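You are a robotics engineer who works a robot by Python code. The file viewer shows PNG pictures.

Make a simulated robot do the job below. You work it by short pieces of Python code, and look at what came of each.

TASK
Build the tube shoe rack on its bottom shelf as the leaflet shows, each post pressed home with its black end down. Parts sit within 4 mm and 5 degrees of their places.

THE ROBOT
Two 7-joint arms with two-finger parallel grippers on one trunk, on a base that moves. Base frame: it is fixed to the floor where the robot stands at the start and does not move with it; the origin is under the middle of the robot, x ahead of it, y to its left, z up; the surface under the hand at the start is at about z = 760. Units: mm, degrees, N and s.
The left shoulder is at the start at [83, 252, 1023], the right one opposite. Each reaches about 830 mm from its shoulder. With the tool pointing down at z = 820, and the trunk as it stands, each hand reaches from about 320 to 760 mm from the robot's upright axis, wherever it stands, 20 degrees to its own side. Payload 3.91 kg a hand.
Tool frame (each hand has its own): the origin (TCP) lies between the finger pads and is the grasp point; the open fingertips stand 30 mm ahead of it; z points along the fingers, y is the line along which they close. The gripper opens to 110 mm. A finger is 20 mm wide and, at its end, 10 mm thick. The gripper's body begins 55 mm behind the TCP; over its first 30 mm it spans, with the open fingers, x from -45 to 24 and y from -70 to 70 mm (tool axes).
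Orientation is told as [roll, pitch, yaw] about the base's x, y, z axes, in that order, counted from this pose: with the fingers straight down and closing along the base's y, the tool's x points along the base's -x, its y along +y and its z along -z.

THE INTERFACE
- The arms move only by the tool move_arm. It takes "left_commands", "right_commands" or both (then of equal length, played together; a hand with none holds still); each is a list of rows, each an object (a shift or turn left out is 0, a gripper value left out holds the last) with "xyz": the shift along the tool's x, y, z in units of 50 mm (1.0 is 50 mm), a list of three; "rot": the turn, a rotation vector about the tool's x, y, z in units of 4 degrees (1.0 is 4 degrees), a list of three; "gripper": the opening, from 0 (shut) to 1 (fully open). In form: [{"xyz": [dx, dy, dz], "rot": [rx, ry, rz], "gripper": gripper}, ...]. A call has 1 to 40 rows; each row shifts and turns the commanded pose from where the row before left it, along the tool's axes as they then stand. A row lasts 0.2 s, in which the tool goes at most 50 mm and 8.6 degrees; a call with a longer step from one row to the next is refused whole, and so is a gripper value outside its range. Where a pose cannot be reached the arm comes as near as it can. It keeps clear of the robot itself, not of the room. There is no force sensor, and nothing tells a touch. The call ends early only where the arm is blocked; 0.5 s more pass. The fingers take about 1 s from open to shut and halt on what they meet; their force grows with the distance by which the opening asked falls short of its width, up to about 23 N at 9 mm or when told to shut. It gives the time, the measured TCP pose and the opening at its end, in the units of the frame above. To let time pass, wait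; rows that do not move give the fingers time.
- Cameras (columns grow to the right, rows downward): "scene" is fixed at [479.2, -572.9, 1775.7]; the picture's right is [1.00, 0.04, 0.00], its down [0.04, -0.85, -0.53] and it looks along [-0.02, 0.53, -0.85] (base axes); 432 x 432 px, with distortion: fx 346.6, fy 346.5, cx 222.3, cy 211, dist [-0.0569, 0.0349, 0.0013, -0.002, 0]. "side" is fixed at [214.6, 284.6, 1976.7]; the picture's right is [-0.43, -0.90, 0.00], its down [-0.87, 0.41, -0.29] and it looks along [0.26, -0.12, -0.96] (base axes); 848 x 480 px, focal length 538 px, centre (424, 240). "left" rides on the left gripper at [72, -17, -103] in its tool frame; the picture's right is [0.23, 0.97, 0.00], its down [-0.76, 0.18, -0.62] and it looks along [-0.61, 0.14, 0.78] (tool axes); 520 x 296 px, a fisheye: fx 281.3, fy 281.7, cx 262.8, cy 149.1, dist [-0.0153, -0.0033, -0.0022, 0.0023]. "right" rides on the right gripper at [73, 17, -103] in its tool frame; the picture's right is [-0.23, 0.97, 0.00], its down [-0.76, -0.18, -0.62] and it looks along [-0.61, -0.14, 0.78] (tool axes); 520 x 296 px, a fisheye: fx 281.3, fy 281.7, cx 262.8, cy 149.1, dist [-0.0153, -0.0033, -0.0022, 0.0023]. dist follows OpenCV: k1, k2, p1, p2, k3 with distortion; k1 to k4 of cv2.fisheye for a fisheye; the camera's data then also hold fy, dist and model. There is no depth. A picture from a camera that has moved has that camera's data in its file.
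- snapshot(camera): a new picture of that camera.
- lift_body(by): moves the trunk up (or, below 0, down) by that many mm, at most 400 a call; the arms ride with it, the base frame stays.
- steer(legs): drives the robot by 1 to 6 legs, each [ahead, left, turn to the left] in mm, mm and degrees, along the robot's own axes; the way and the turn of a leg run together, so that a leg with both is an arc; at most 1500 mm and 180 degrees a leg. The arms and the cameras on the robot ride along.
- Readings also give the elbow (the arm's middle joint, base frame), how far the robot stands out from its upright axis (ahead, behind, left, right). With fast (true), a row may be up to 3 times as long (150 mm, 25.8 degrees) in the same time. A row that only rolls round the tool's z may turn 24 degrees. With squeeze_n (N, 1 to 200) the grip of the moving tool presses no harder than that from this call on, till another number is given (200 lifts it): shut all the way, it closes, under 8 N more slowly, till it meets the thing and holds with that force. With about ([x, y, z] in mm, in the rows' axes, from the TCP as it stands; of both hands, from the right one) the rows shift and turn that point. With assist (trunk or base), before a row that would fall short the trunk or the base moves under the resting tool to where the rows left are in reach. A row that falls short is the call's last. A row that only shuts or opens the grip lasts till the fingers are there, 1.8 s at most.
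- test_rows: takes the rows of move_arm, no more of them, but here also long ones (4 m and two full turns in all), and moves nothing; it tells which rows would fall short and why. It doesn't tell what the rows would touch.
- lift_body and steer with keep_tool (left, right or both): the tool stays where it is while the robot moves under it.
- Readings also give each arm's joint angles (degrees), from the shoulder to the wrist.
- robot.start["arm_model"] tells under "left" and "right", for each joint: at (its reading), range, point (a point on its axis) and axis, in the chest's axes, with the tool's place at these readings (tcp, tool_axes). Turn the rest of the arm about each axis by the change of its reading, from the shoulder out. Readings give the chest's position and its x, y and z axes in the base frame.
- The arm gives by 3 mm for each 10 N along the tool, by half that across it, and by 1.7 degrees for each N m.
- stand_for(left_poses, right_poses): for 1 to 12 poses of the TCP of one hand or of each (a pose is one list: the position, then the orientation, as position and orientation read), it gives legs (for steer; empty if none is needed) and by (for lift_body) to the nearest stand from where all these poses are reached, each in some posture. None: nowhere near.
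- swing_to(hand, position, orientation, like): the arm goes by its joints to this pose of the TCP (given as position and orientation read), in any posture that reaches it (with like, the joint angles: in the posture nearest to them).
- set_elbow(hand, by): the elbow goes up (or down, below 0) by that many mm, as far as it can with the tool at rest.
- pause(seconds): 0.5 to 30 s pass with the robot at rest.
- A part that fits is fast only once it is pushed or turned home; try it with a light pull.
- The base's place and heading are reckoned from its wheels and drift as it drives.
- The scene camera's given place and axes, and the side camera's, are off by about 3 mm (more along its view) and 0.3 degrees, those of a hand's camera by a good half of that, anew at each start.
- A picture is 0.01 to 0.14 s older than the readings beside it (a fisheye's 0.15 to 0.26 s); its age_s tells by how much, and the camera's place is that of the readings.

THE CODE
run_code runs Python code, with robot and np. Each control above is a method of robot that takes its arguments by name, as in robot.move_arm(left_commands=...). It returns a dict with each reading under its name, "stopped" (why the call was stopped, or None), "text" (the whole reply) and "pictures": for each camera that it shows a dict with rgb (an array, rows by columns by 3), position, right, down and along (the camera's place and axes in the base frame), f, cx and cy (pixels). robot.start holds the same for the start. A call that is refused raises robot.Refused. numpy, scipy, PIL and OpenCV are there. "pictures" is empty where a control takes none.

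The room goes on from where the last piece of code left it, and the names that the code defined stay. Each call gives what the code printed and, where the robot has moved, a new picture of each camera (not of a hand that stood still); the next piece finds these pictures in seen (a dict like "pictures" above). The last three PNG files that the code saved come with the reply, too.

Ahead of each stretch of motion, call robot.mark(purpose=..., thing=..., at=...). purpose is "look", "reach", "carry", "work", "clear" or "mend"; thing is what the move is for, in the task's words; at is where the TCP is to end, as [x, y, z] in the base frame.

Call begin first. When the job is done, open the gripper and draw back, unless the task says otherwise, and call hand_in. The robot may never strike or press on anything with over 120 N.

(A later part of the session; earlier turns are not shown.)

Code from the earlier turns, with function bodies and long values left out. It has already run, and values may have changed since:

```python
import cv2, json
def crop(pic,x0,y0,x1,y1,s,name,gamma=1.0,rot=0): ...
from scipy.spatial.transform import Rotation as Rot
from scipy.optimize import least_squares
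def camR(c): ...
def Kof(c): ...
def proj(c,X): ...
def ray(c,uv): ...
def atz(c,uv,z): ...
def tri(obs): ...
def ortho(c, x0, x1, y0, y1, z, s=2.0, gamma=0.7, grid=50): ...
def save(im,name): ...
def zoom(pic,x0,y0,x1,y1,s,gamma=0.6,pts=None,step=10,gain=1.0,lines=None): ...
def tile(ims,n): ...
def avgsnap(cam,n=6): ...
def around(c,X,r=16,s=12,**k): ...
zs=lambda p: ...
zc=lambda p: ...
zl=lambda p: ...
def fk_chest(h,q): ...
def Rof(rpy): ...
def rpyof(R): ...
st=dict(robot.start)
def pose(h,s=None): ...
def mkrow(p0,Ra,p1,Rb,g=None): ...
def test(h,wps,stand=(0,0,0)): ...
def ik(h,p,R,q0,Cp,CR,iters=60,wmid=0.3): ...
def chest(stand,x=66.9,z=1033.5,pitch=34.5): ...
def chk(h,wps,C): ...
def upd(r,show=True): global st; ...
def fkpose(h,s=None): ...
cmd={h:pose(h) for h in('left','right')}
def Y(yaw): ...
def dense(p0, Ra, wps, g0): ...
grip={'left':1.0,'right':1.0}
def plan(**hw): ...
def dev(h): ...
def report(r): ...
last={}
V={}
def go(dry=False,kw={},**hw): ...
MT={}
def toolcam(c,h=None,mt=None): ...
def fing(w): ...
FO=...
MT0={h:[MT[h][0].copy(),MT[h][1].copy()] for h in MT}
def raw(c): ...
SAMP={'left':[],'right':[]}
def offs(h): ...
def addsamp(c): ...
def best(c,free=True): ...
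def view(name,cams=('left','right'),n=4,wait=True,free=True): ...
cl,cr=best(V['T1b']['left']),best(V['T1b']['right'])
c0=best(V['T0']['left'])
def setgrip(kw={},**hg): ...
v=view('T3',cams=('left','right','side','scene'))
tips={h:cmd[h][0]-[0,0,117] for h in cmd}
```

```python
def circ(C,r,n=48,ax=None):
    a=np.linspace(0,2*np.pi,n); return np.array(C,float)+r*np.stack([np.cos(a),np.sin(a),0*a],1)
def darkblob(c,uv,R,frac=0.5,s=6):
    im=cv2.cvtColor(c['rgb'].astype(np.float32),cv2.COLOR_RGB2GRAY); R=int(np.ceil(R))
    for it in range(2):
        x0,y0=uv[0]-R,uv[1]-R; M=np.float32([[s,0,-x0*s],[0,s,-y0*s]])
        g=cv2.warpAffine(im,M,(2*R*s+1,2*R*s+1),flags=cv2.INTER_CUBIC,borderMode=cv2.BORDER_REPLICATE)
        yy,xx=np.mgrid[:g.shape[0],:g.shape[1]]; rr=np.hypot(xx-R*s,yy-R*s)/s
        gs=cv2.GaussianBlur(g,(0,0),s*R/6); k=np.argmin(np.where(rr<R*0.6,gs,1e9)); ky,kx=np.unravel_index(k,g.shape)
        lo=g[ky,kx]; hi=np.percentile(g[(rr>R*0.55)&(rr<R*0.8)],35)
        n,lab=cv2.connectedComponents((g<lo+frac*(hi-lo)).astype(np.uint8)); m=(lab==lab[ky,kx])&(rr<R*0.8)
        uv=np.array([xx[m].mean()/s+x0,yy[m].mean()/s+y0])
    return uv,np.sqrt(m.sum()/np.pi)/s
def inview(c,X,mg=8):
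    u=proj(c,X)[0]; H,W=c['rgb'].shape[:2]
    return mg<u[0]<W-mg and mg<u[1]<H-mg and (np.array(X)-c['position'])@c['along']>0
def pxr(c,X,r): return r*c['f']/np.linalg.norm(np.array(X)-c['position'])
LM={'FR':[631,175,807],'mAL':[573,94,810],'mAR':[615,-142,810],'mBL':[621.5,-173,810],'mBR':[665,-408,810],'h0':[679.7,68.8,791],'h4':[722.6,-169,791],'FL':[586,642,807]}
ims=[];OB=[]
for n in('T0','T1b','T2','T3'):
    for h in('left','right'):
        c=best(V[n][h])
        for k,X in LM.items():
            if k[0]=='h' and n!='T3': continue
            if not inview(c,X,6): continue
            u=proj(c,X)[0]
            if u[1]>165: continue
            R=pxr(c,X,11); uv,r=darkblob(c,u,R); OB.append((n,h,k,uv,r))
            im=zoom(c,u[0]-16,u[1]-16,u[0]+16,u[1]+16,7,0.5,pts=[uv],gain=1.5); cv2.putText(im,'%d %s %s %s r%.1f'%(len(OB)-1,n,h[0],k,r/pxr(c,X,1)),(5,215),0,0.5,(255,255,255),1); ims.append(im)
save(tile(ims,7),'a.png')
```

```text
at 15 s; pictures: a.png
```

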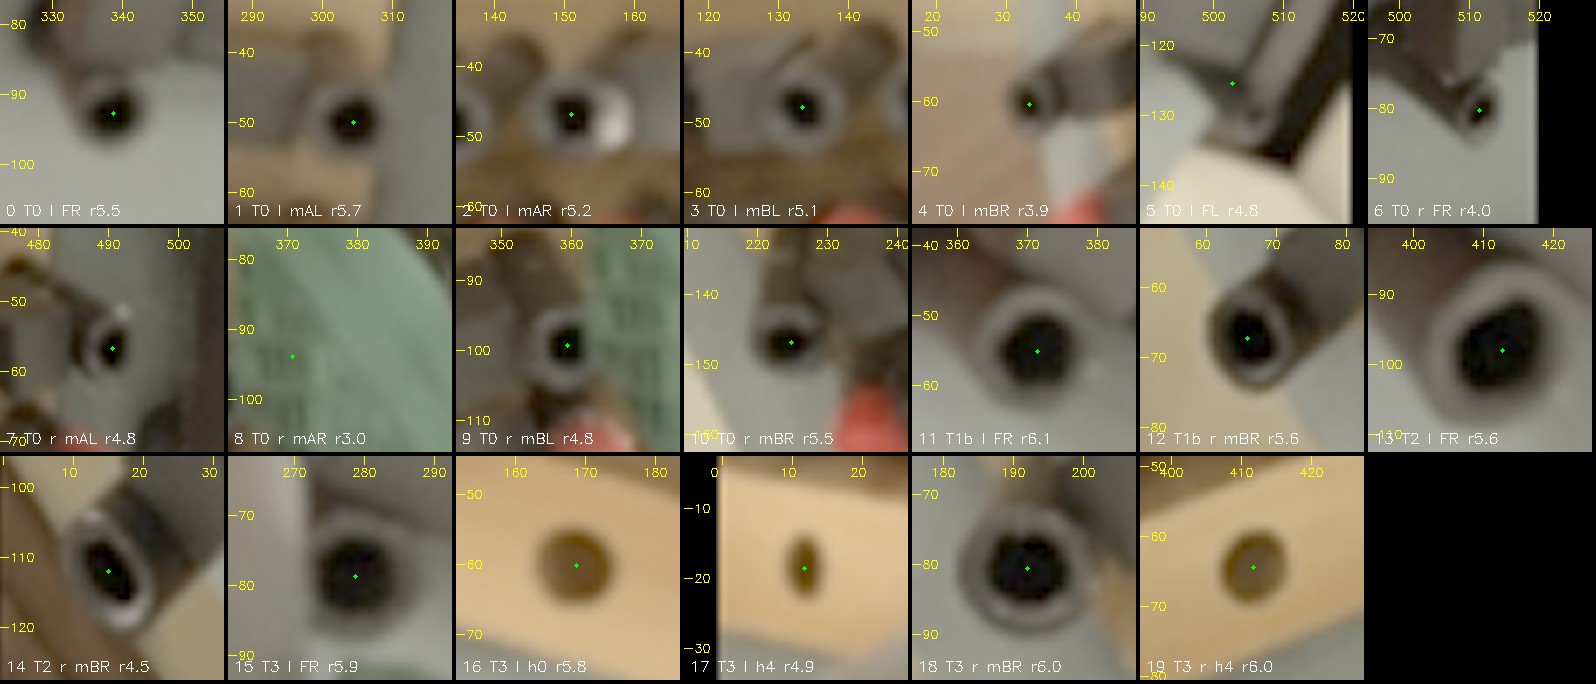

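```python
OBS=[(n,h,k,uv,0.25) for i,(n,h,k,uv,r) in enumerate(OB) if i not in(5,8)]
OBS+=[('T1b','left','h0',np.array([263.2,30]),0.5),('T1b','right','h4',np.array([264.5,28.3]),0.5),('T2','left','h0',np.array([262.0,60.3]),0.5),('T2','right','h4',np.array([262.6,61.8]),0.5)]
def mkcam(c,p,R,mt):
    t,M=mt; o={k:c[k] for k in('f','fy','cx','cy','dist','model')}; o['position']=p+R@t; o['right'],o['down'],o['along']=M@R.T; return o
def BA(OBS,LM0,extra=None,mount=True,sp=0.45,sr=0.06,verbose=True,notfree=()):
    keys=sorted({o[2] for o in OBS}); views=sorted({(o[0],o[1]) for o in OBS})
    base={vw:best(V[vw[0]][vw[1]],vw not in notfree)['tcp'] for vw in views}
    nL=3*len(keys); nV=6*len(views)
    def unpack(x):
        L={k:x[3*i:3*i+3] for i,k in enumerate(keys)}; m=x[nL+nV:]
        mt={h:(MT[h][0]+m[6*i:6*i+3],MT[h][1]@Rot.from_rotvec(m[6*i+3:6*i+6],degrees=True).as_matrix().T) for i,h in enumerate(('left','right'))}
        cams={}
        for i,vw in enumerate(views):
            d=x[nL+6*i:nL+6*i+6]; p,R=base[vw]; cams[vw]=mkcam(V[vw[0]][vw[1]],p+d[:3],Rot.from_rotvec(d[3:],degrees=True).as_matrix()@R,mt[vw[1]])
        return L,cams,mt,m
    def f(x):
        L,cams,mt,m=unpack(x); r=[(proj(cams[(n,h)],L[k])[0]-uv)/s for n,h,k,uv,s in OBS]
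        r.append(x[nL:nL+nV]/np.tile([sp]*3+[sr]*3,len(views)))
        if mount:
            r.append(m[:12]/np.tile([2]*3+[0.15]*3,2)); r.append(m[12:]/[0.7,0.7,1.5])
            for h in FO:
                X=np.array([a for a,b in FO[h]],float); X[:,0]*=1+m[12]/10; X[:,1]+=np.sign(X[:,1])*(0.7+m[13]); X[:,2]+=m[14]
                r.append((proj(mkcam(V['T0'][h],np.zeros(3),np.eye(3),mt[h]),X)-np.array([b for a,b in FO[h]])).ravel()/0.6)
        else: r.append(m*1000)
        r.append(np.concatenate([(L[k]-LM0[k])/50 for k in keys]))
        if extra: r.append(np.array(extra(L),float))
        return np.concatenate(r)
    x0=np.r_[np.concatenate([np.array(LM0[k],float) for k in keys]),np.zeros(nV+15)]
    s=least_squares(f,x0,loss='soft_l1',f_scale=2); L,cams,mt,m=unpack(s.x); sd_=np.sqrt(np.diag(np.linalg.inv(s.jac.T@s.jac)))
    if verbose:
        for i,k in enumerate(keys): print(k,L[k],'+-',sd_[3*i:3*i+3])
        print('res px',[(o[0],o[1][0],o[2],np.round(s.fun[2*i:2*i+2]*o[4],1).tolist()) for i,o in enumerate(OBS) if np.abs(s.fun[2*i:2*i+2]).max()>1.5],'cost %.1f'%s.cost)
        if mount: print('mount',np.round(m,2).tolist(),'sd',np.round(sd_[nL+nV:],2).tolist())
    return L,cams,mt
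ex=lambda L:[(np.linalg.norm(L['mAL']-L['mAR'])-240)/0.3,(np.linalg.norm(L['mBL']-L['mBR'])-240)/0.3,(np.linalg.norm(L['h0']-L['h4'])-240)/0.3,(L['h0'][2]-L['h4'][2])/0.2]+[(L[k][2]-L['mAL'][2])/0.2 for k in('mAR','mBL','mBR')]
L1,_,mt=BA(OBS,LM); L1,cams,mt=BA(OBS,LM,ex)
```

```text
FR [629.4 175.7 807.8] +- [0.6 0.7 1.5]
h0 [679.2  68.6 788.9] +- [0.8 0.4 2.1]
h4 [ 722.2 -168.2  789.5] +- [0.7 0.4 1.4]
mAL [572.6  96.  810.3] +- [0.8 0.8 1.9]
mAR [ 614.9 -140.9  809.6] +- [17.1 15.6 44.3]
mBL [ 621.  -172.8  808.7] +- [0.8 0.5 1.6]
mBR [ 663.2 -407.4  809.9] +- [0.7 0.6 1.4]
res px [] cost 9.2
mount [0.39, -0.04, 0.43, 0.06, 0.02, -0.14, 0.83, -0.53, -0.34, -0.22, 0.06, -0.04, -0.23, 0.17, -0.05] sd [0.5, 0.33, 1.11, 0.09, 0.11, 0.08, 0.51, 0.35, 1.12, 0.1, 0.11, 0.08, 0.13, 0.23, 1.1]
FR [629.3 175.5 807.9] +- [0.6 0.6 1.4]
h0 [678.8  68.3 789.6] +- [0.6 0.4 1.4]
h4 [ 722.1 -168.   789.6] +- [0.6 0.4 1.3]
mAL [572.7  96.  809.7] +- [0.7 0.6 1.3]
mAR [ 614.7 -140.4  809.7] +- [0.7 0.5 1.3]
mBL [ 620.4 -172.2  809.7] +- [0.7 0.5 1.3]
mBR [ 663.3 -407.9  809.6] +- [0.6 0.5 1.2]
res px [('T0', 'r', 'mBL', [0.5, -0.2])] cost 14.6
mount [0.44, -0.06, 0.43, 0.06, 0.03, -0.15, 1.05, -0.42, -0.55, -0.2, 0.05, -0.05, -0.21, 0.23, 0.06] sd [0.49, 0.32, 1.11, 0.08, 0.1, 0.08, 0.49, 0.32, 1.12, 0.08, 0.11, 0.08, 0.13, 0.22, 1.09]
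at 15 s; pictures: none, as the robot has not moved
```

```python
MT={h:[mt[h][0],mt[h][1]] for h in mt}
from scipy.ndimage import map_coordinates, gaussian_filter1d
def edge_on(c,U,N,rng=3.0,sign=0,chan=None):
    im=c['rgb'].astype(np.float32); g=im.mean(2) if chan is None else im@np.array(chan,np.float32)
    ts=np.arange(-rng,rng+0.01,0.1); out=[]
    for u,n in zip(U,N):
        pr=map_coordinates(g,[u[1]+ts*n[1],u[0]+ts*n[0]],order=3,mode='nearest'); d=gaussian_filter1d(pr,5,order=1,mode='nearest')*10
        d=np.abs(d) if sign==0 else d*sign; k=np.argmax(d); out.append((ts[k],d[k]))
    return np.array(out)
def fit_post(c,zend,xy=(0,0),r=6.3):
    tc=toolcam(c); t=tc['position']; x=np.array(xy,float)
    for it in range(3):
        a0=np.arctan2(t[1]-x[1],t[0]-x[0]); A=a0+np.radians(np.linspace(-60,60,17))
        pts=lambda x,r=r:proj(tc,np.stack([x[0]+r*np.cos(A),x[1]+r*np.sin(A),np.full_like(A,zend)],1))
        U=pts(x); N=pts(x,r+0.1)-U; N/=np.linalg.norm(N,axis=1)[:,None]
        e=edge_on(c,U,N,4 if it==0 else 2,-1); E=U+N*e[:,:1]
        s=least_squares(lambda x:((pts(x)-E)*N).sum(1),x,loss='soft_l1',f_scale=0.3); x=s.x
    print(c['hand'],'post end',np.round(x,2).tolist(),'rms %.2f'%np.sqrt(np.mean(s.fun**2))); return x
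def post_lines(tc,x,zend,r=6.3):
    return [proj(tc,circ([x[0],x[1],zend],r)),proj(tc,circ([x[0],x[1],zend+24],5.5))]
ZE={'left':93.7,'right':94.2}; PX={}; ims=[]
for h in ZE:
    c=V['T3'][h]; PX[h]=fit_post(c,ZE[h]); tc=toolcam(c)
    ims.append(zoom(c,240,30,285,100,13,0.6,gain=1.5,lines=post_lines(tc,PX[h],ZE[h])+[proj(tc,circ([PX[h][0],PX[h][1],z],6.3)) for z in(60,)]))
save(tile(ims,2),'a.png')
```

```text
left post end [0.95, 0.21] rms 0.09
right post end [0.28, -0.34] rms 0.09
at 15 s; pictures: a.png
```

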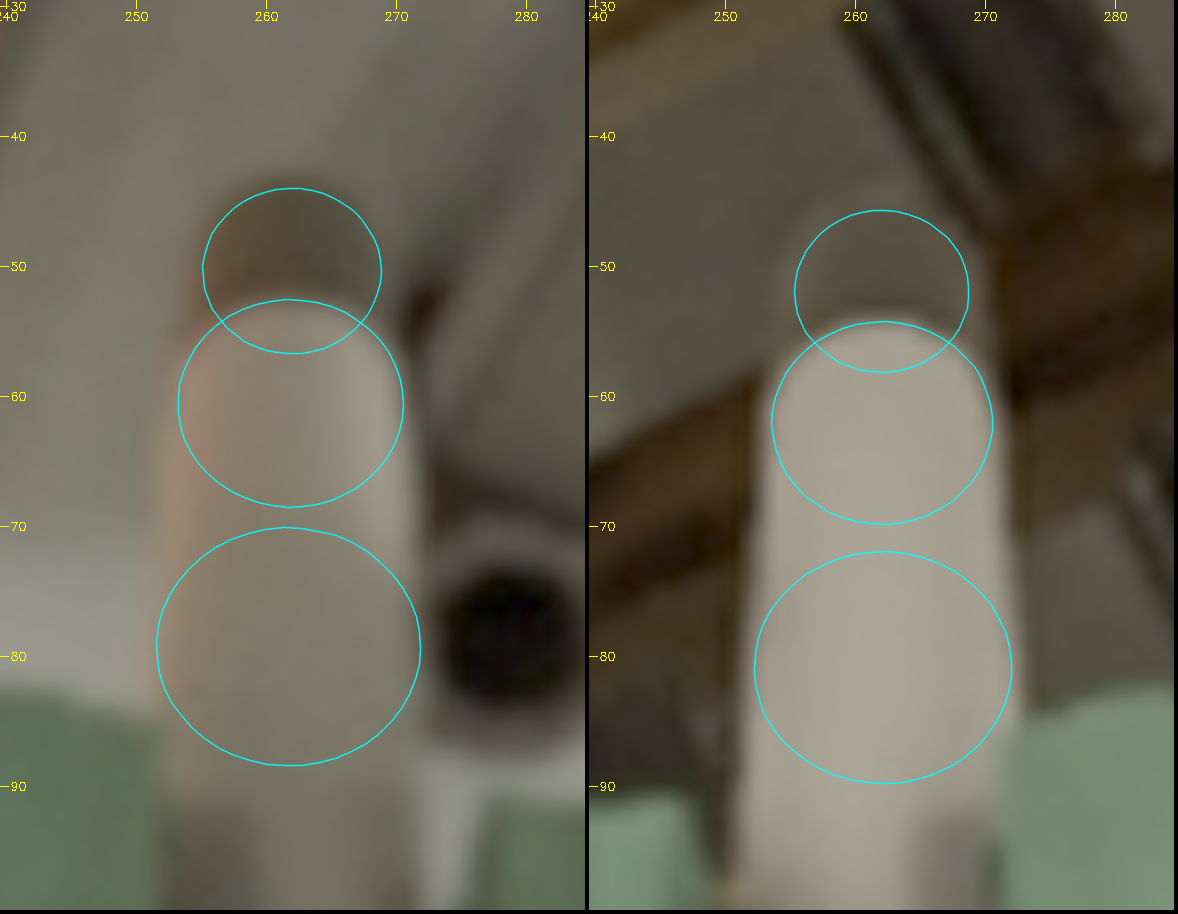

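```python
def drive(ahead,left,turn=0):
    b0=np.array(st['robot x, y, heading']); old={h:pose(h) for h in cmd}; c0=np.array(st['chest position'])
    r=upd(robot.steer(legs=[[float(ahead),float(left),float(turn)]]),False); last.clear(); last.update(r)
    b1=np.array(st['robot x, y, heading'])
    dy=np.mean([b1[2]-b0[2]]+[Rot.from_matrix(pose(h)[1]@old[h][1].T).as_rotvec(degrees=True)[2] for h in cmd])
    Rz=Rot.from_euler('z',dy,degrees=True).as_matrix()
    true={h:(cmd[h][0]+offs(h)[0],Rot.from_rotvec(offs(h)[1],degrees=True).as_matrix()@cmd[h][1]) for h in cmd}
    t=np.mean([pose(h)[0]-Rz@true[h][0] for h in cmd]+[np.array(st['chest position'])-Rz@c0],0); t[2]=0
    for h in cmd:
        cmd[h]=(Rz@true[h][0]+t,Rz@true[h][1]); SAMP[h]=[(np.zeros(3),np.zeros(3))]*2
    print('base',b1); report(r)
    if r['stopped']: print(r['text']); raise RuntimeError('stopped')
drive(-20,478)
v=view('R1')
def findhole(c,X,R=11,show=None):
    u=proj(c,X)[0]; uv,r=darkblob(c,u,pxr(c,X,R)); return uv,r/pxr(c,X,1)
SK={'FR':np.array([629.3,175.5,808]),'FL':np.array([584,643.3,808]),'NR':np.array([390.4,152.3,808]),'NL':np.array([345.1,620.1,808])}
for h in v:
    c=best(v[h]); save(zoom(c,0,0,520,200,3.5,0.55,step=20,gain=1.3,pts=proj(c,np.array(list(SK.values())))),h+'.png')
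```

```text
base [110.4 326.1  -0.3]
t 19.2 stopped None
  l cmd [581.9 611.2 966.3] dev [ 0.3 -1.3 -0.1] fkdev [-0.7 -0.2  1.5] rot [0.0, -0.15, -0.1] grip 11.5 q [121, 57, -92, 111, -87, 91, -106]
  r cmd [624.5 147.5 966.8] dev [0.9 0.8 1.9] fkdev [-0.   1.4  1.5] rot [0.18, 0.09, 0.1] grip 11.5 q [116, 38, -86, 99, -90, 93, -114]
R1 left raw-cmd [-0.2 -1.9  0.6] [0.1, -0.12, -0.04] off [-0.1 -0.6  0.2] [0.03, -0.04, -0.01]
R1 right raw-cmd [ 0.3 -0.9  0.8] [0.18, 0.11, 0.15] off [ 0.1 -0.3  0.3] [0.06, 0.04, 0.05]
at 20 s; pictures: scene, right, left, side, left.png, right.png
```

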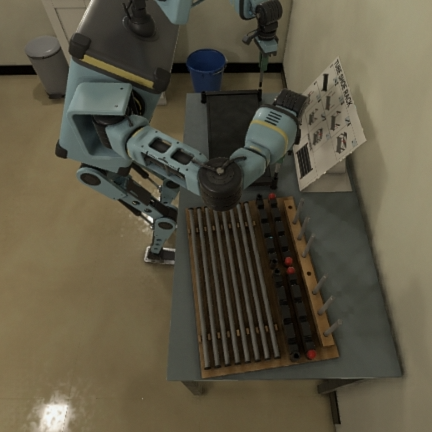

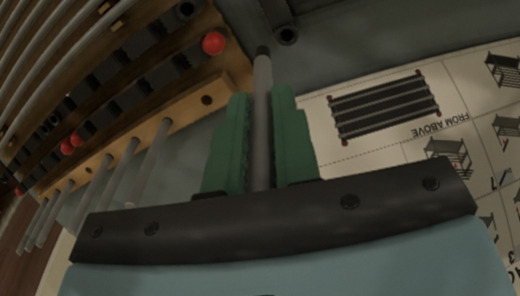

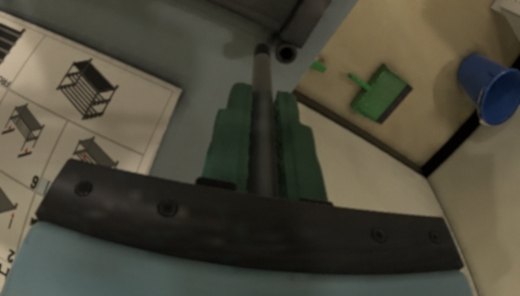

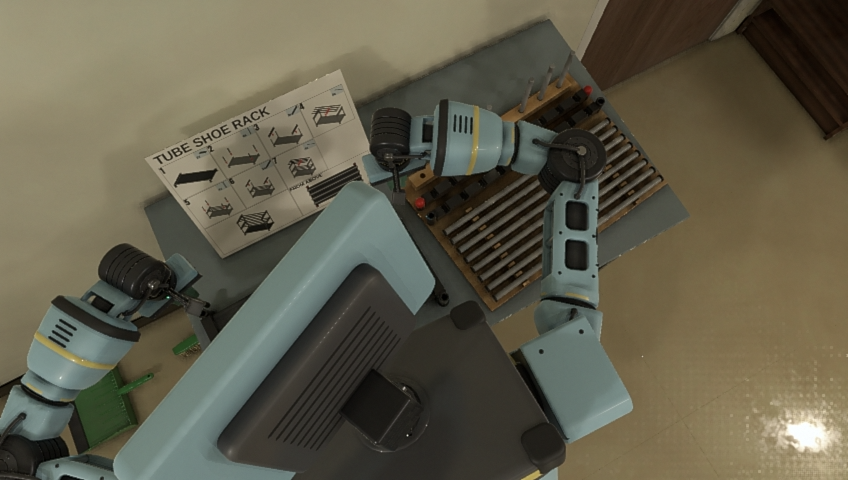

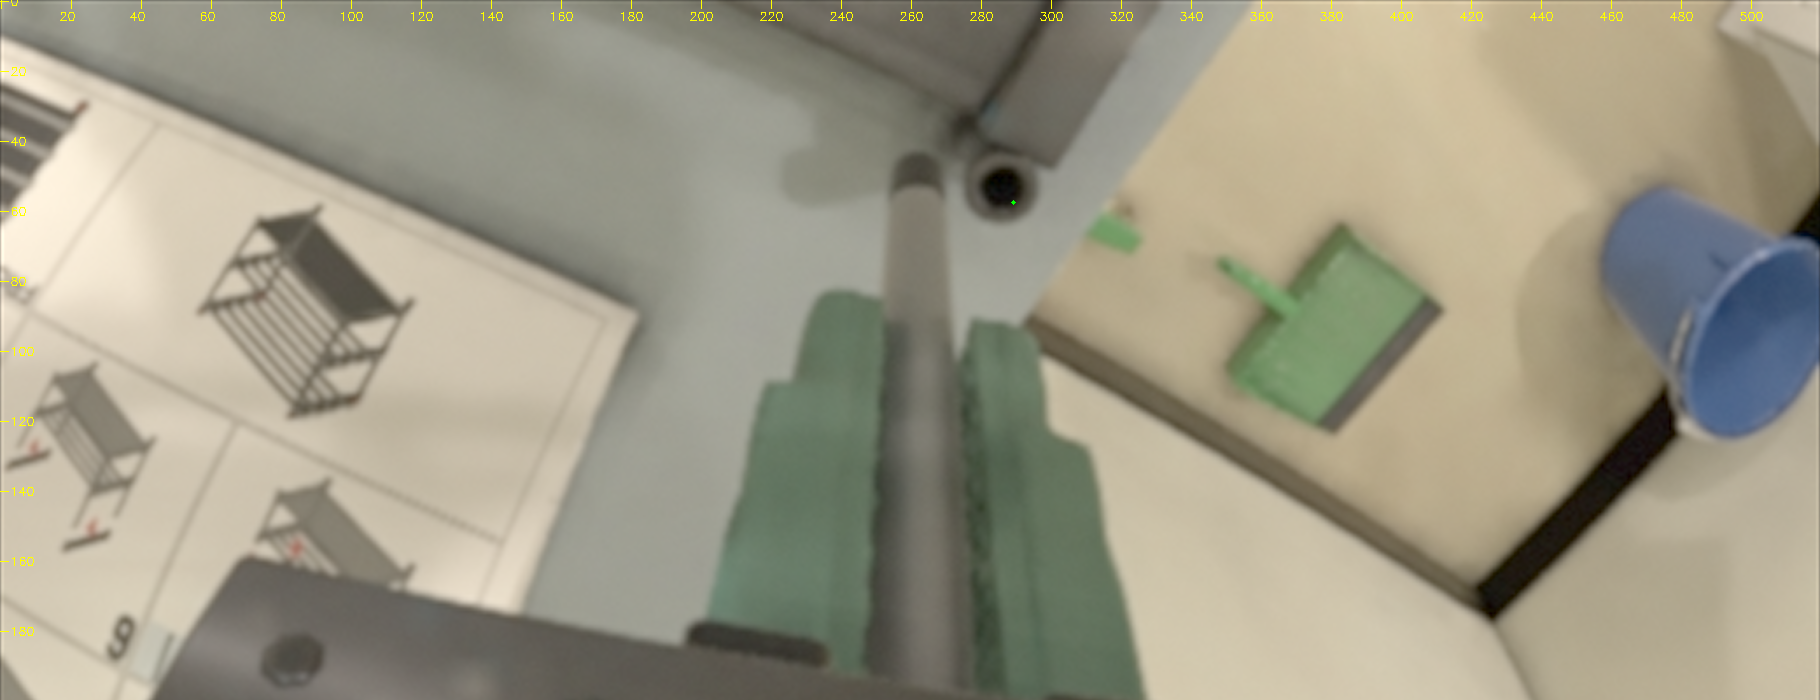

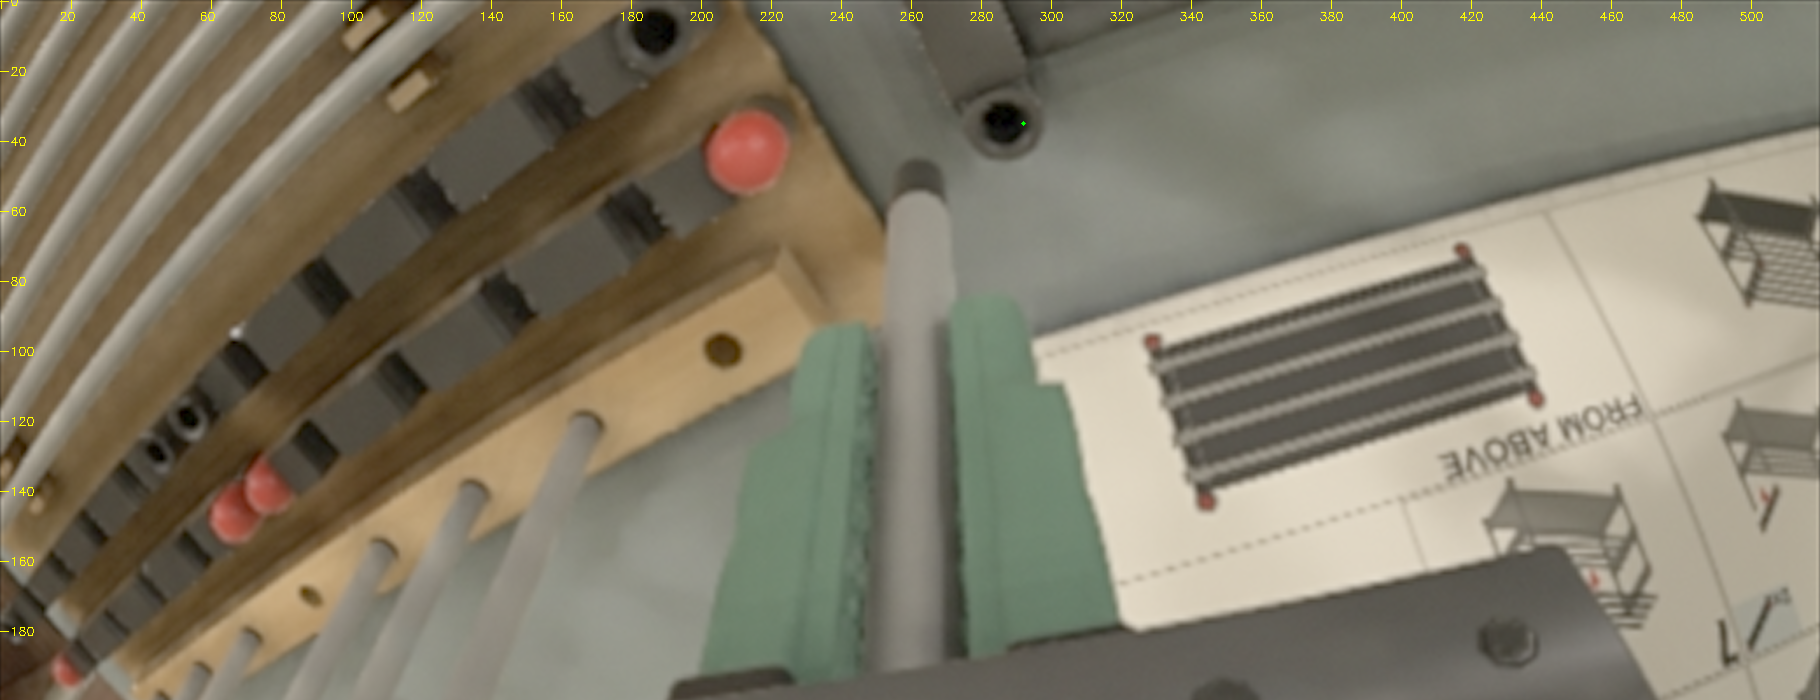

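```python
def measure_hole(c,X,R=11):
    uv,r=findhole(c,X,R); Xm=atz(c,uv,X[2])[0]; uv,r=findhole(c,Xm,R); Xm=atz(c,uv,X[2])[0]; return Xm,r
TG={}
for h,k,u in(('left','FL',(285.5,53)),('right','FR',(286,34.5))):
    c=best(v[h]); X=atz(c,u,808)[0]; X,r=measure_hole(c,X); TG[h]=X; print(h,X,r); PX[h]=fit_post(v[h],ZE[h],PX[h],6.5)
print(np.linalg.norm(TG['left']-TG['right']))
def tip_cmd(h,X,dz,R=None):
    # commanded TCP that puts the post's tip dz above X
    R=cmd[h][1] if R is None else R; o,a=offs(h); Rt=Rot.from_rotvec(a,degrees=True).as_matrix()@R
    return np.array(X)+[0,0,dz]-Rt@np.array([PX[h][0],PX[h][1],ZE[h]+24.5])-o
print({h:tip_cmd(h,TG[h],5) for h in TG},{h:np.round(rpyof(cmd[h][1]),2).tolist() for h in TG})
go(**{h:[dict(p=tip_cmd(h,TG[h],22),v=120,r=14),dict(p=tip_cmd(h,TG[h],5),v=60)] for h in TG})
v=view('R2')
ims=[]
for h in TG:
    c=best(v[h]); tc=toolcam(v[h])
    ims.append(zoom(c,235,20,290,80,14,0.6,gain=1.6)); ims.append(zoom(c,235,20,290,80,14,0.6,gain=1.6,lines=[proj(c,circ(TG[h],10)),proj(c,circ(TG[h],6.3))]))
save(tile(ims,2),'a.png')
```

```text
left [582.  638.4 808. ] 6.074634525390147
left post end [0.59, 0.18] rms 0.66
right [627.6 170.7 808. ] 6.160942729067143
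right post end [0.02, -0.52] rms 0.19
469.99168638659853
{'left': array([582.7, 638.9, 931. ]), 'right': array([627.4, 171.3, 931.4])} {'left': [0.05, 0.04, 20.0], 'right': [0.02, -0.11, -4.9]}
t 21.1 stopped None
  l cmd [582.7 638.9 931. ] dev [-0.7 -2.2  0.9] fkdev [-0.6 -0.8  0.9] rot [0.12, 0.1, 0.0] grip 11.6 q [117, 61, -93, 110, -91, 87, -110]
  r cmd [627.4 171.3 931.4] dev [ 0.7 -1.   0.4] fkdev [ 0.2 -0.8  0.4] rot [0.18, 0.09, 0.1] grip 11.5 q [113, 34, -88, 98, -93, 90, -112]
R2 left raw-cmd [-0.1 -1.2  0.7] [0.1, 0.0, -0.1] off [-0.1 -0.8  0.3] [0.05, -0.03, -0.04]
R2 right raw-cmd [ 0.3 -1.4  0.7] [0.17, 0.09, 0.1] off [ 0.1 -0.6  0.4] [0.09, 0.05, 0.06]
at 22 s; pictures: scene, right, left, side, a.png
```

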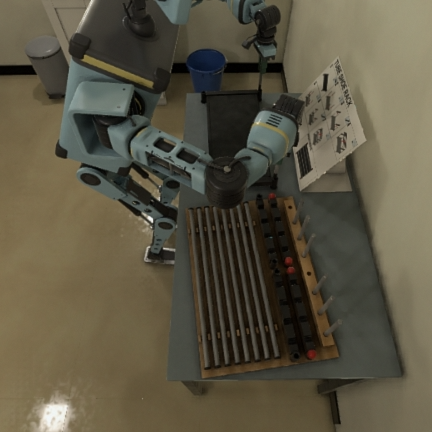

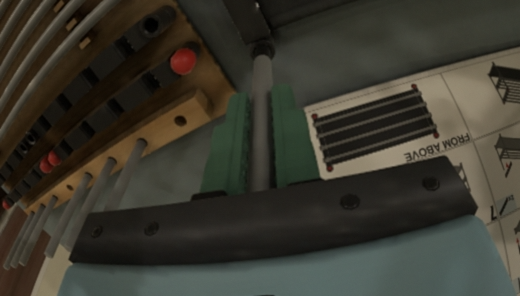

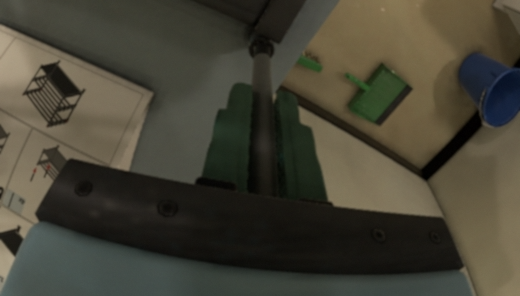

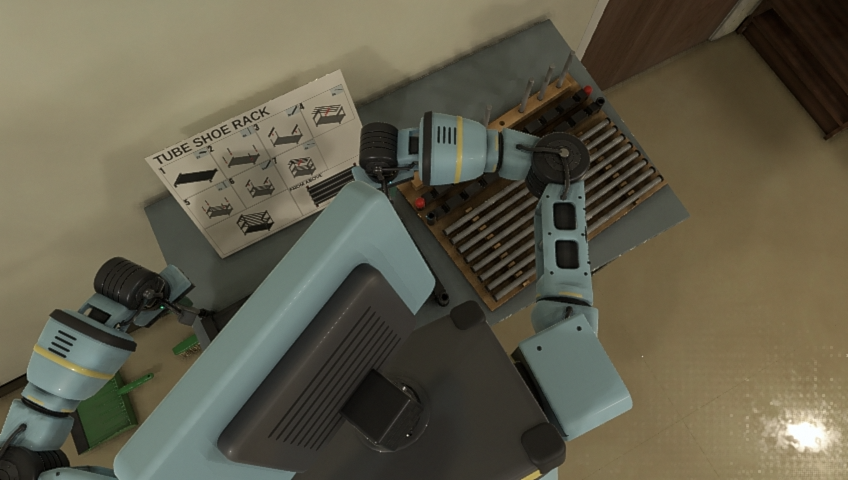

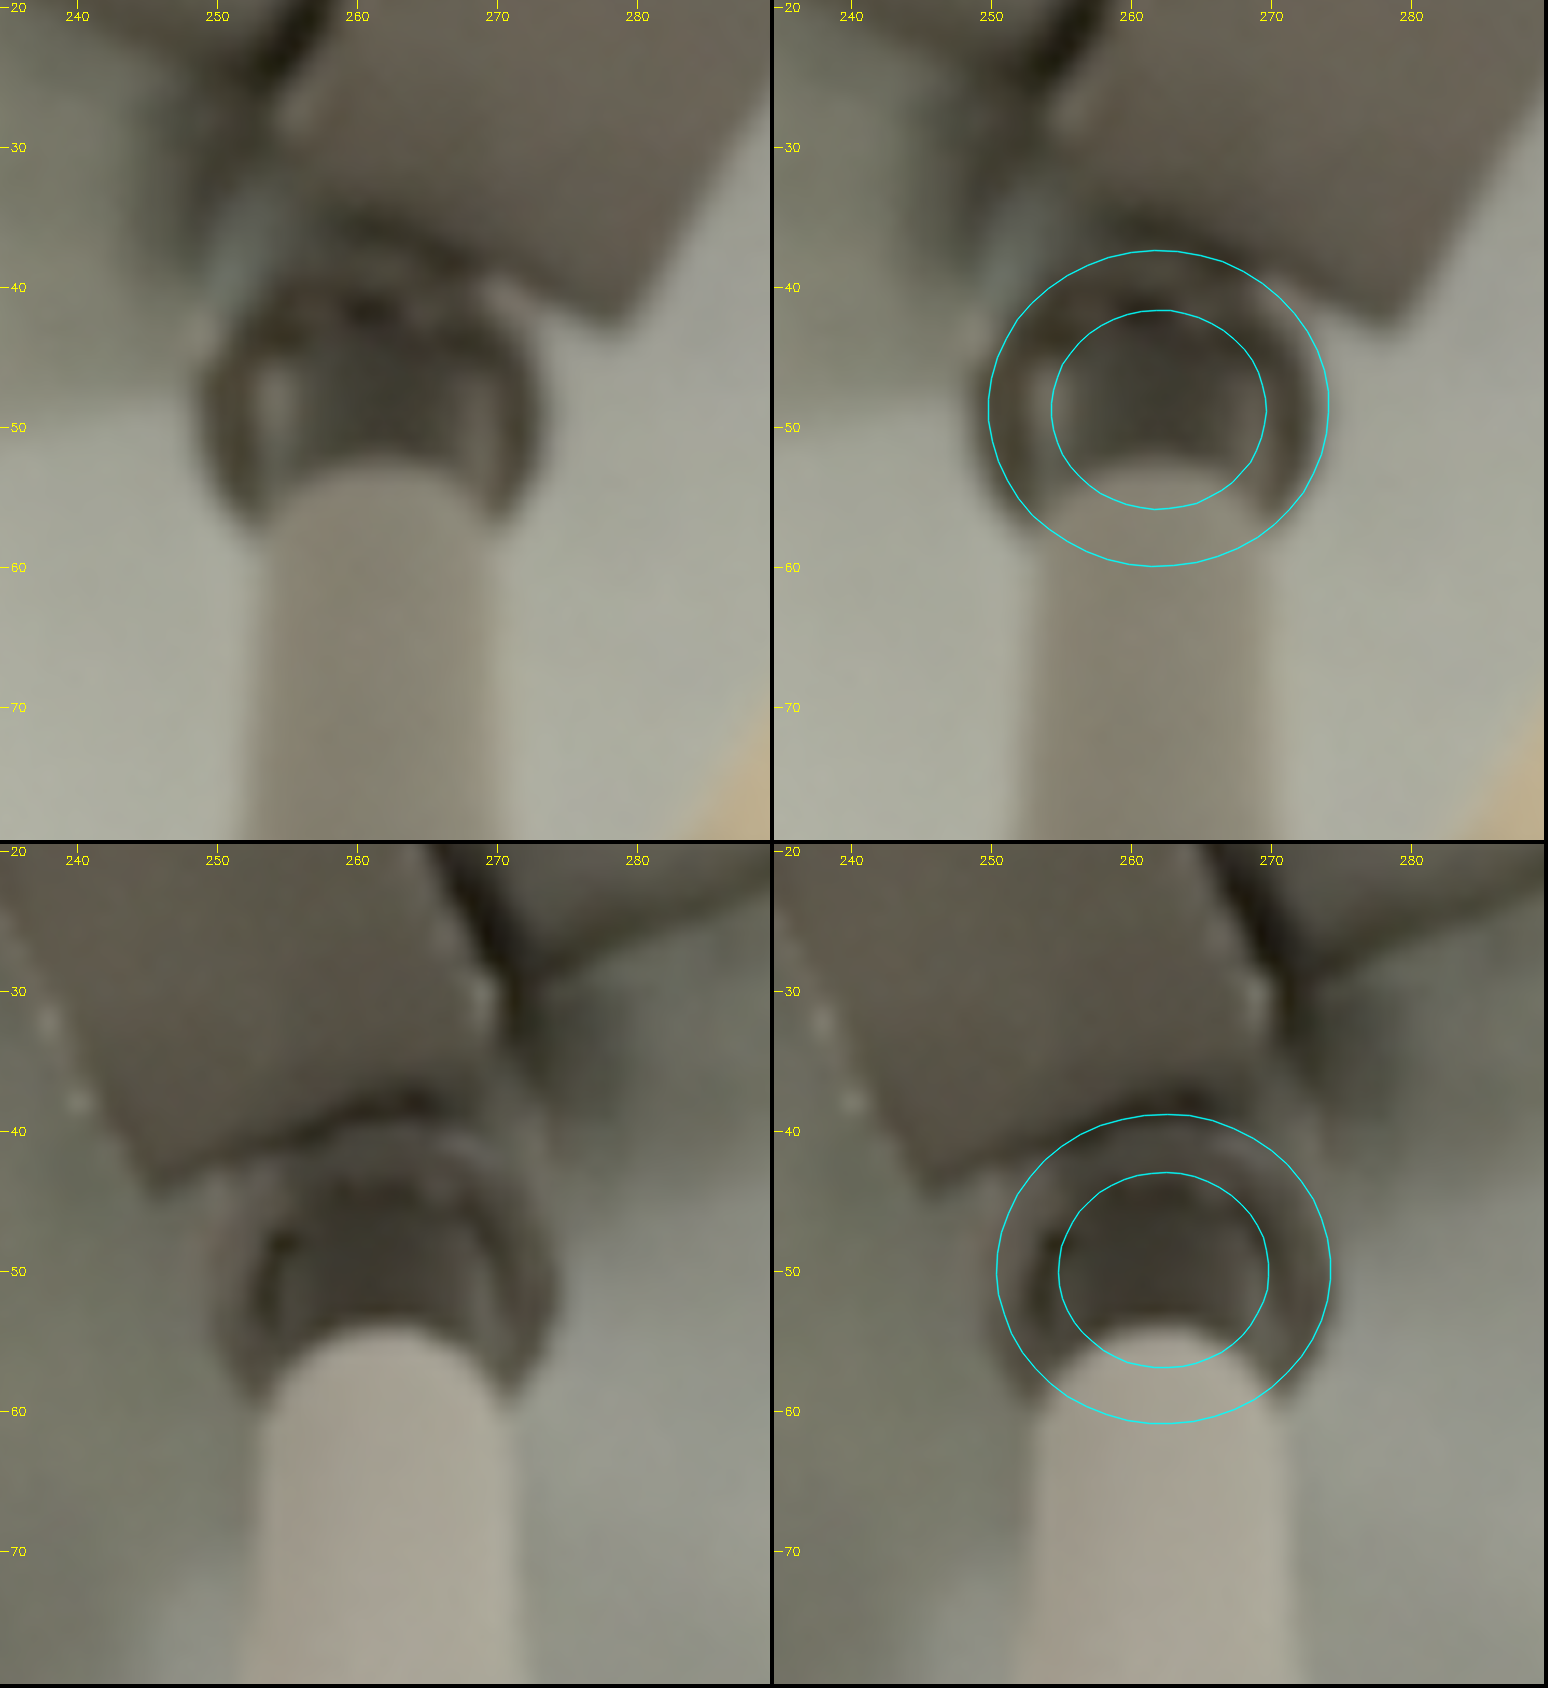

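```python
c=best(v['left']); corr={'left':-0.55*np.array(c['right']),'right':np.zeros(3)}
base={h:cmd[h][0]+corr[h]*[1,1,0] for h in cmd}
robot.mark(purpose='work',thing='posts',at=[float(x) for x in base['left']-[0,0,35]])
go(**{h:[dict(p=base[h]-[0,0,2],v=25,r=0),dict(p=base[h]-[0,0,29.5],v=30)] for h in cmd})
v=view('R3',free=False)
ims=[]
for h in TG:
    c=best(v[h],False); fit_post(v[h],ZE[h],PX[h],6.5)
    ims.append(zoom(c,235,25,290,85,14,0.6,gain=1.6)); ims.append(zoom(c,235,25,290,85,14,0.6,gain=1.6,lines=[proj(c,circ(TG[h],10)),proj(c,circ(TG[h],6.3))]))
save(tile(ims,2),'a.png')
```

```text
t 23.1 stopped None
  l cmd [583.  638.5 901.5] dev [ 0.6 -0.6  3.6] fkdev [ 0.4 -0.3  4. ] rot [0.03, -0.25, 0.0] grip 11.6 q [114, 60, -94, 110, -94, 84, -110]
  r cmd [627.4 171.3 901.9] dev [ 1.1 -2.1  3.9] fkdev [ 0.9 -1.5  4. ] rot [0.08, -0.0, 0.1] grip 11.6 q [110, 34, -89, 97, -95, 88, -112]
R3 left raw-cmd [ 0.9 -0.2  4. ] [0.11, -0.31, 0.02] off [-0.1 -0.8  0.3] [0.05, -0.03, -0.04]
R3 right raw-cmd [ 1.1 -2.   4.2] [0.01, 0.0, 0.09] off [ 0.1 -0.6  0.4] [0.09, 0.05, 0.06]
left post end [0.74, 0.1] rms 0.19
right post end [0.08, -0.47] rms 0.08
at 24 s; pictures: scene, right, left, side, a.png
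```

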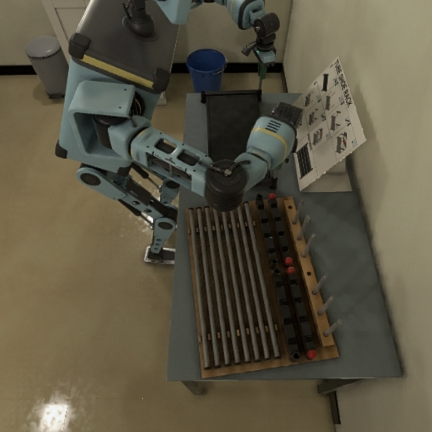

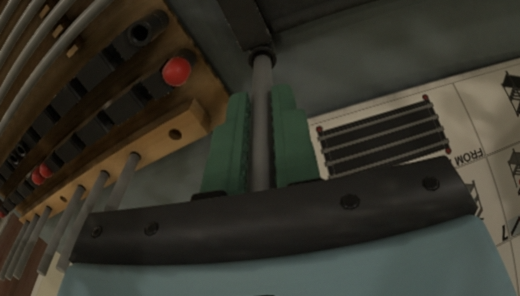

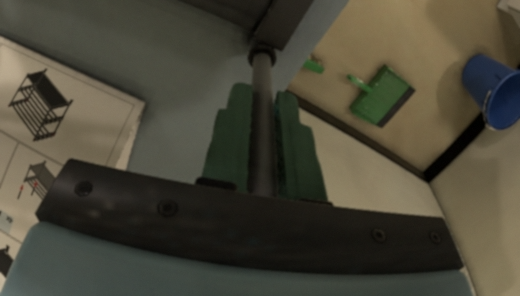

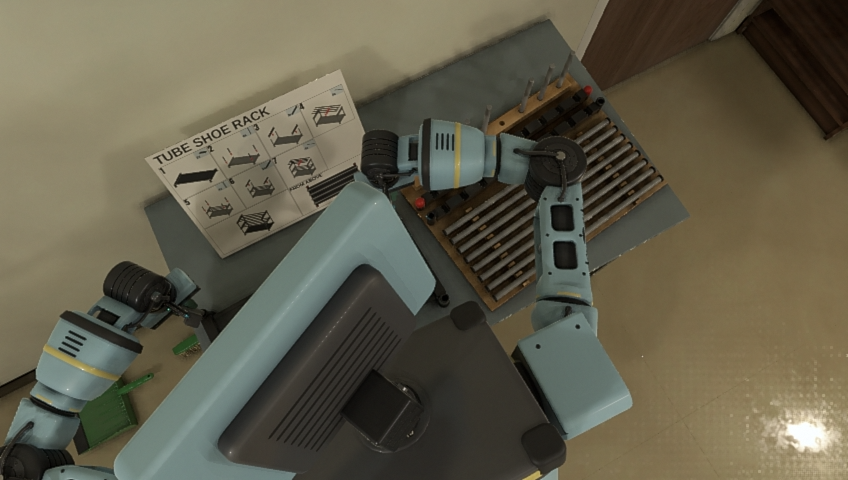

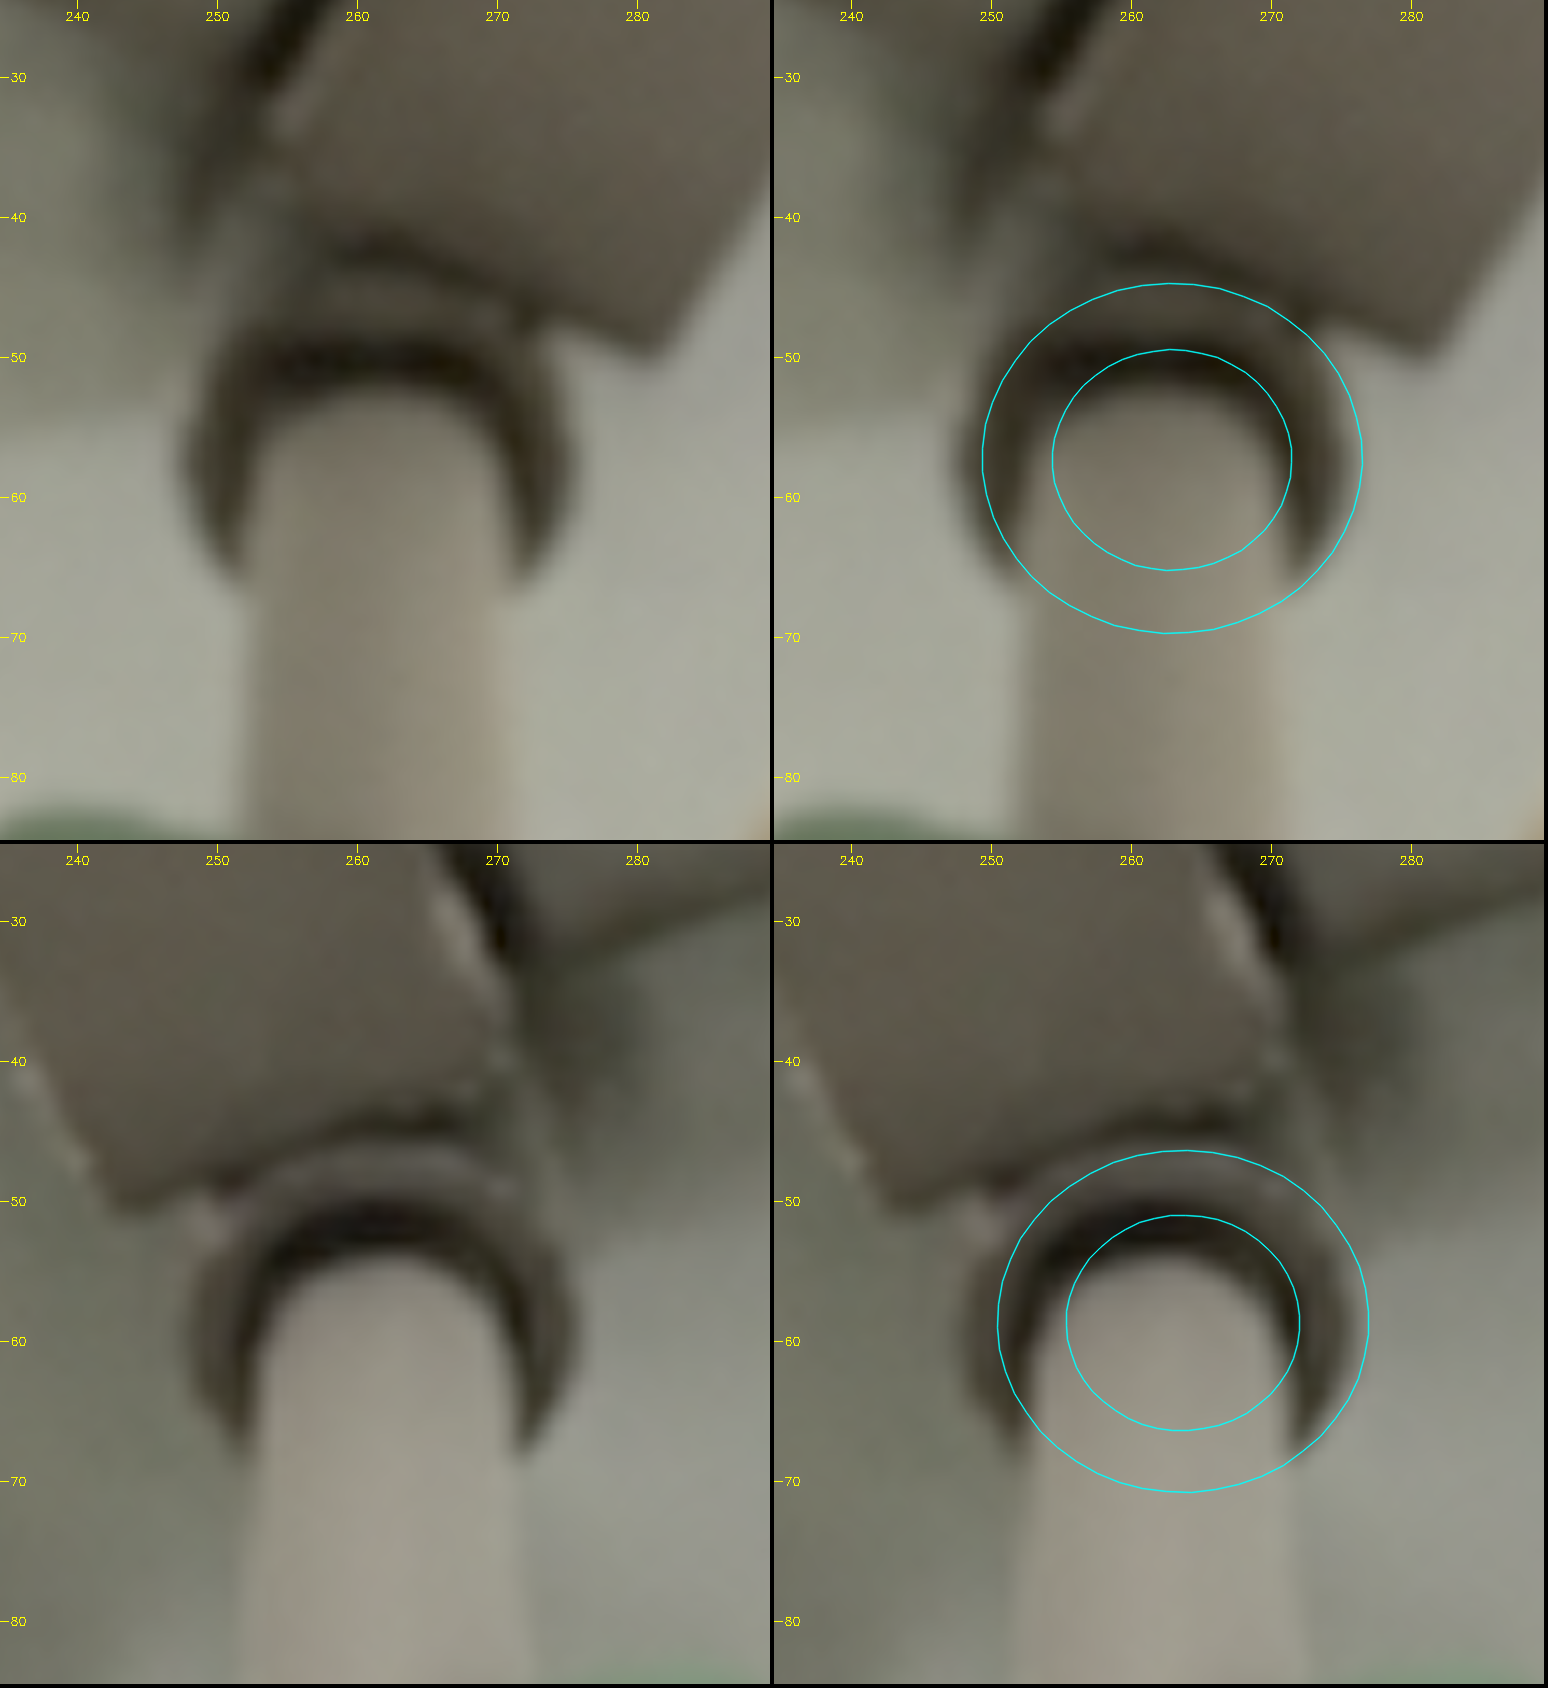

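```python
go(**{h:[dict(p=base[h]-[0,0,35.5],v=15)] for h in cmd})
v=view('R4',free=False)
ims=[]
for h in TG:
    c=best(v[h],False); fit_post(v[h],ZE[h],PX[h],6.5); print('z',c['tcp'][0][2])
    ims.append(zoom(V['R3'][h],235,25,290,85,14,0.6,gain=1.6)); ims.append(zoom(c,235,25,290,85,14,0.6,gain=1.6))
save(tile(ims,2),'a.png')
```

```text
t 24.3 stopped None
  l cmd [583.  638.5 895.5] dev [ 0.7 -0.7  9.6] fkdev [ 0.7 -0.7 10.9] rot [0.07, -0.34, 0.1] grip 11.6 q [114, 60, -94, 109, -94, 84, -111]
  r cmd [627.4 171.3 895.9] dev [ 1.  -2.   9.9] fkdev [ 0.7 -1.9 10. ] rot [-0.02, 0.01, 0.0] grip 11.6 q [110, 34, -89, 96, -96, 88, -112]
R4 left raw-cmd [ 1.  -0.5 10. ] [0.08, -0.39, 0.12] off [-0.1 -0.8  0.3] [0.05, -0.03, -0.04]
R4 right raw-cmd [ 1.1 -2.  10.3] [-0.02, -0.03, 0.01] off [ 0.1 -0.6  0.4] [0.09, 0.05, 0.06]
left post end [0.83, 0.14] rms 0.23
z 905.5451727651349
right post end [0.18, -0.61] rms 0.14
z 906.1970847496895
at 25 s; pictures: scene, side, a.png
```

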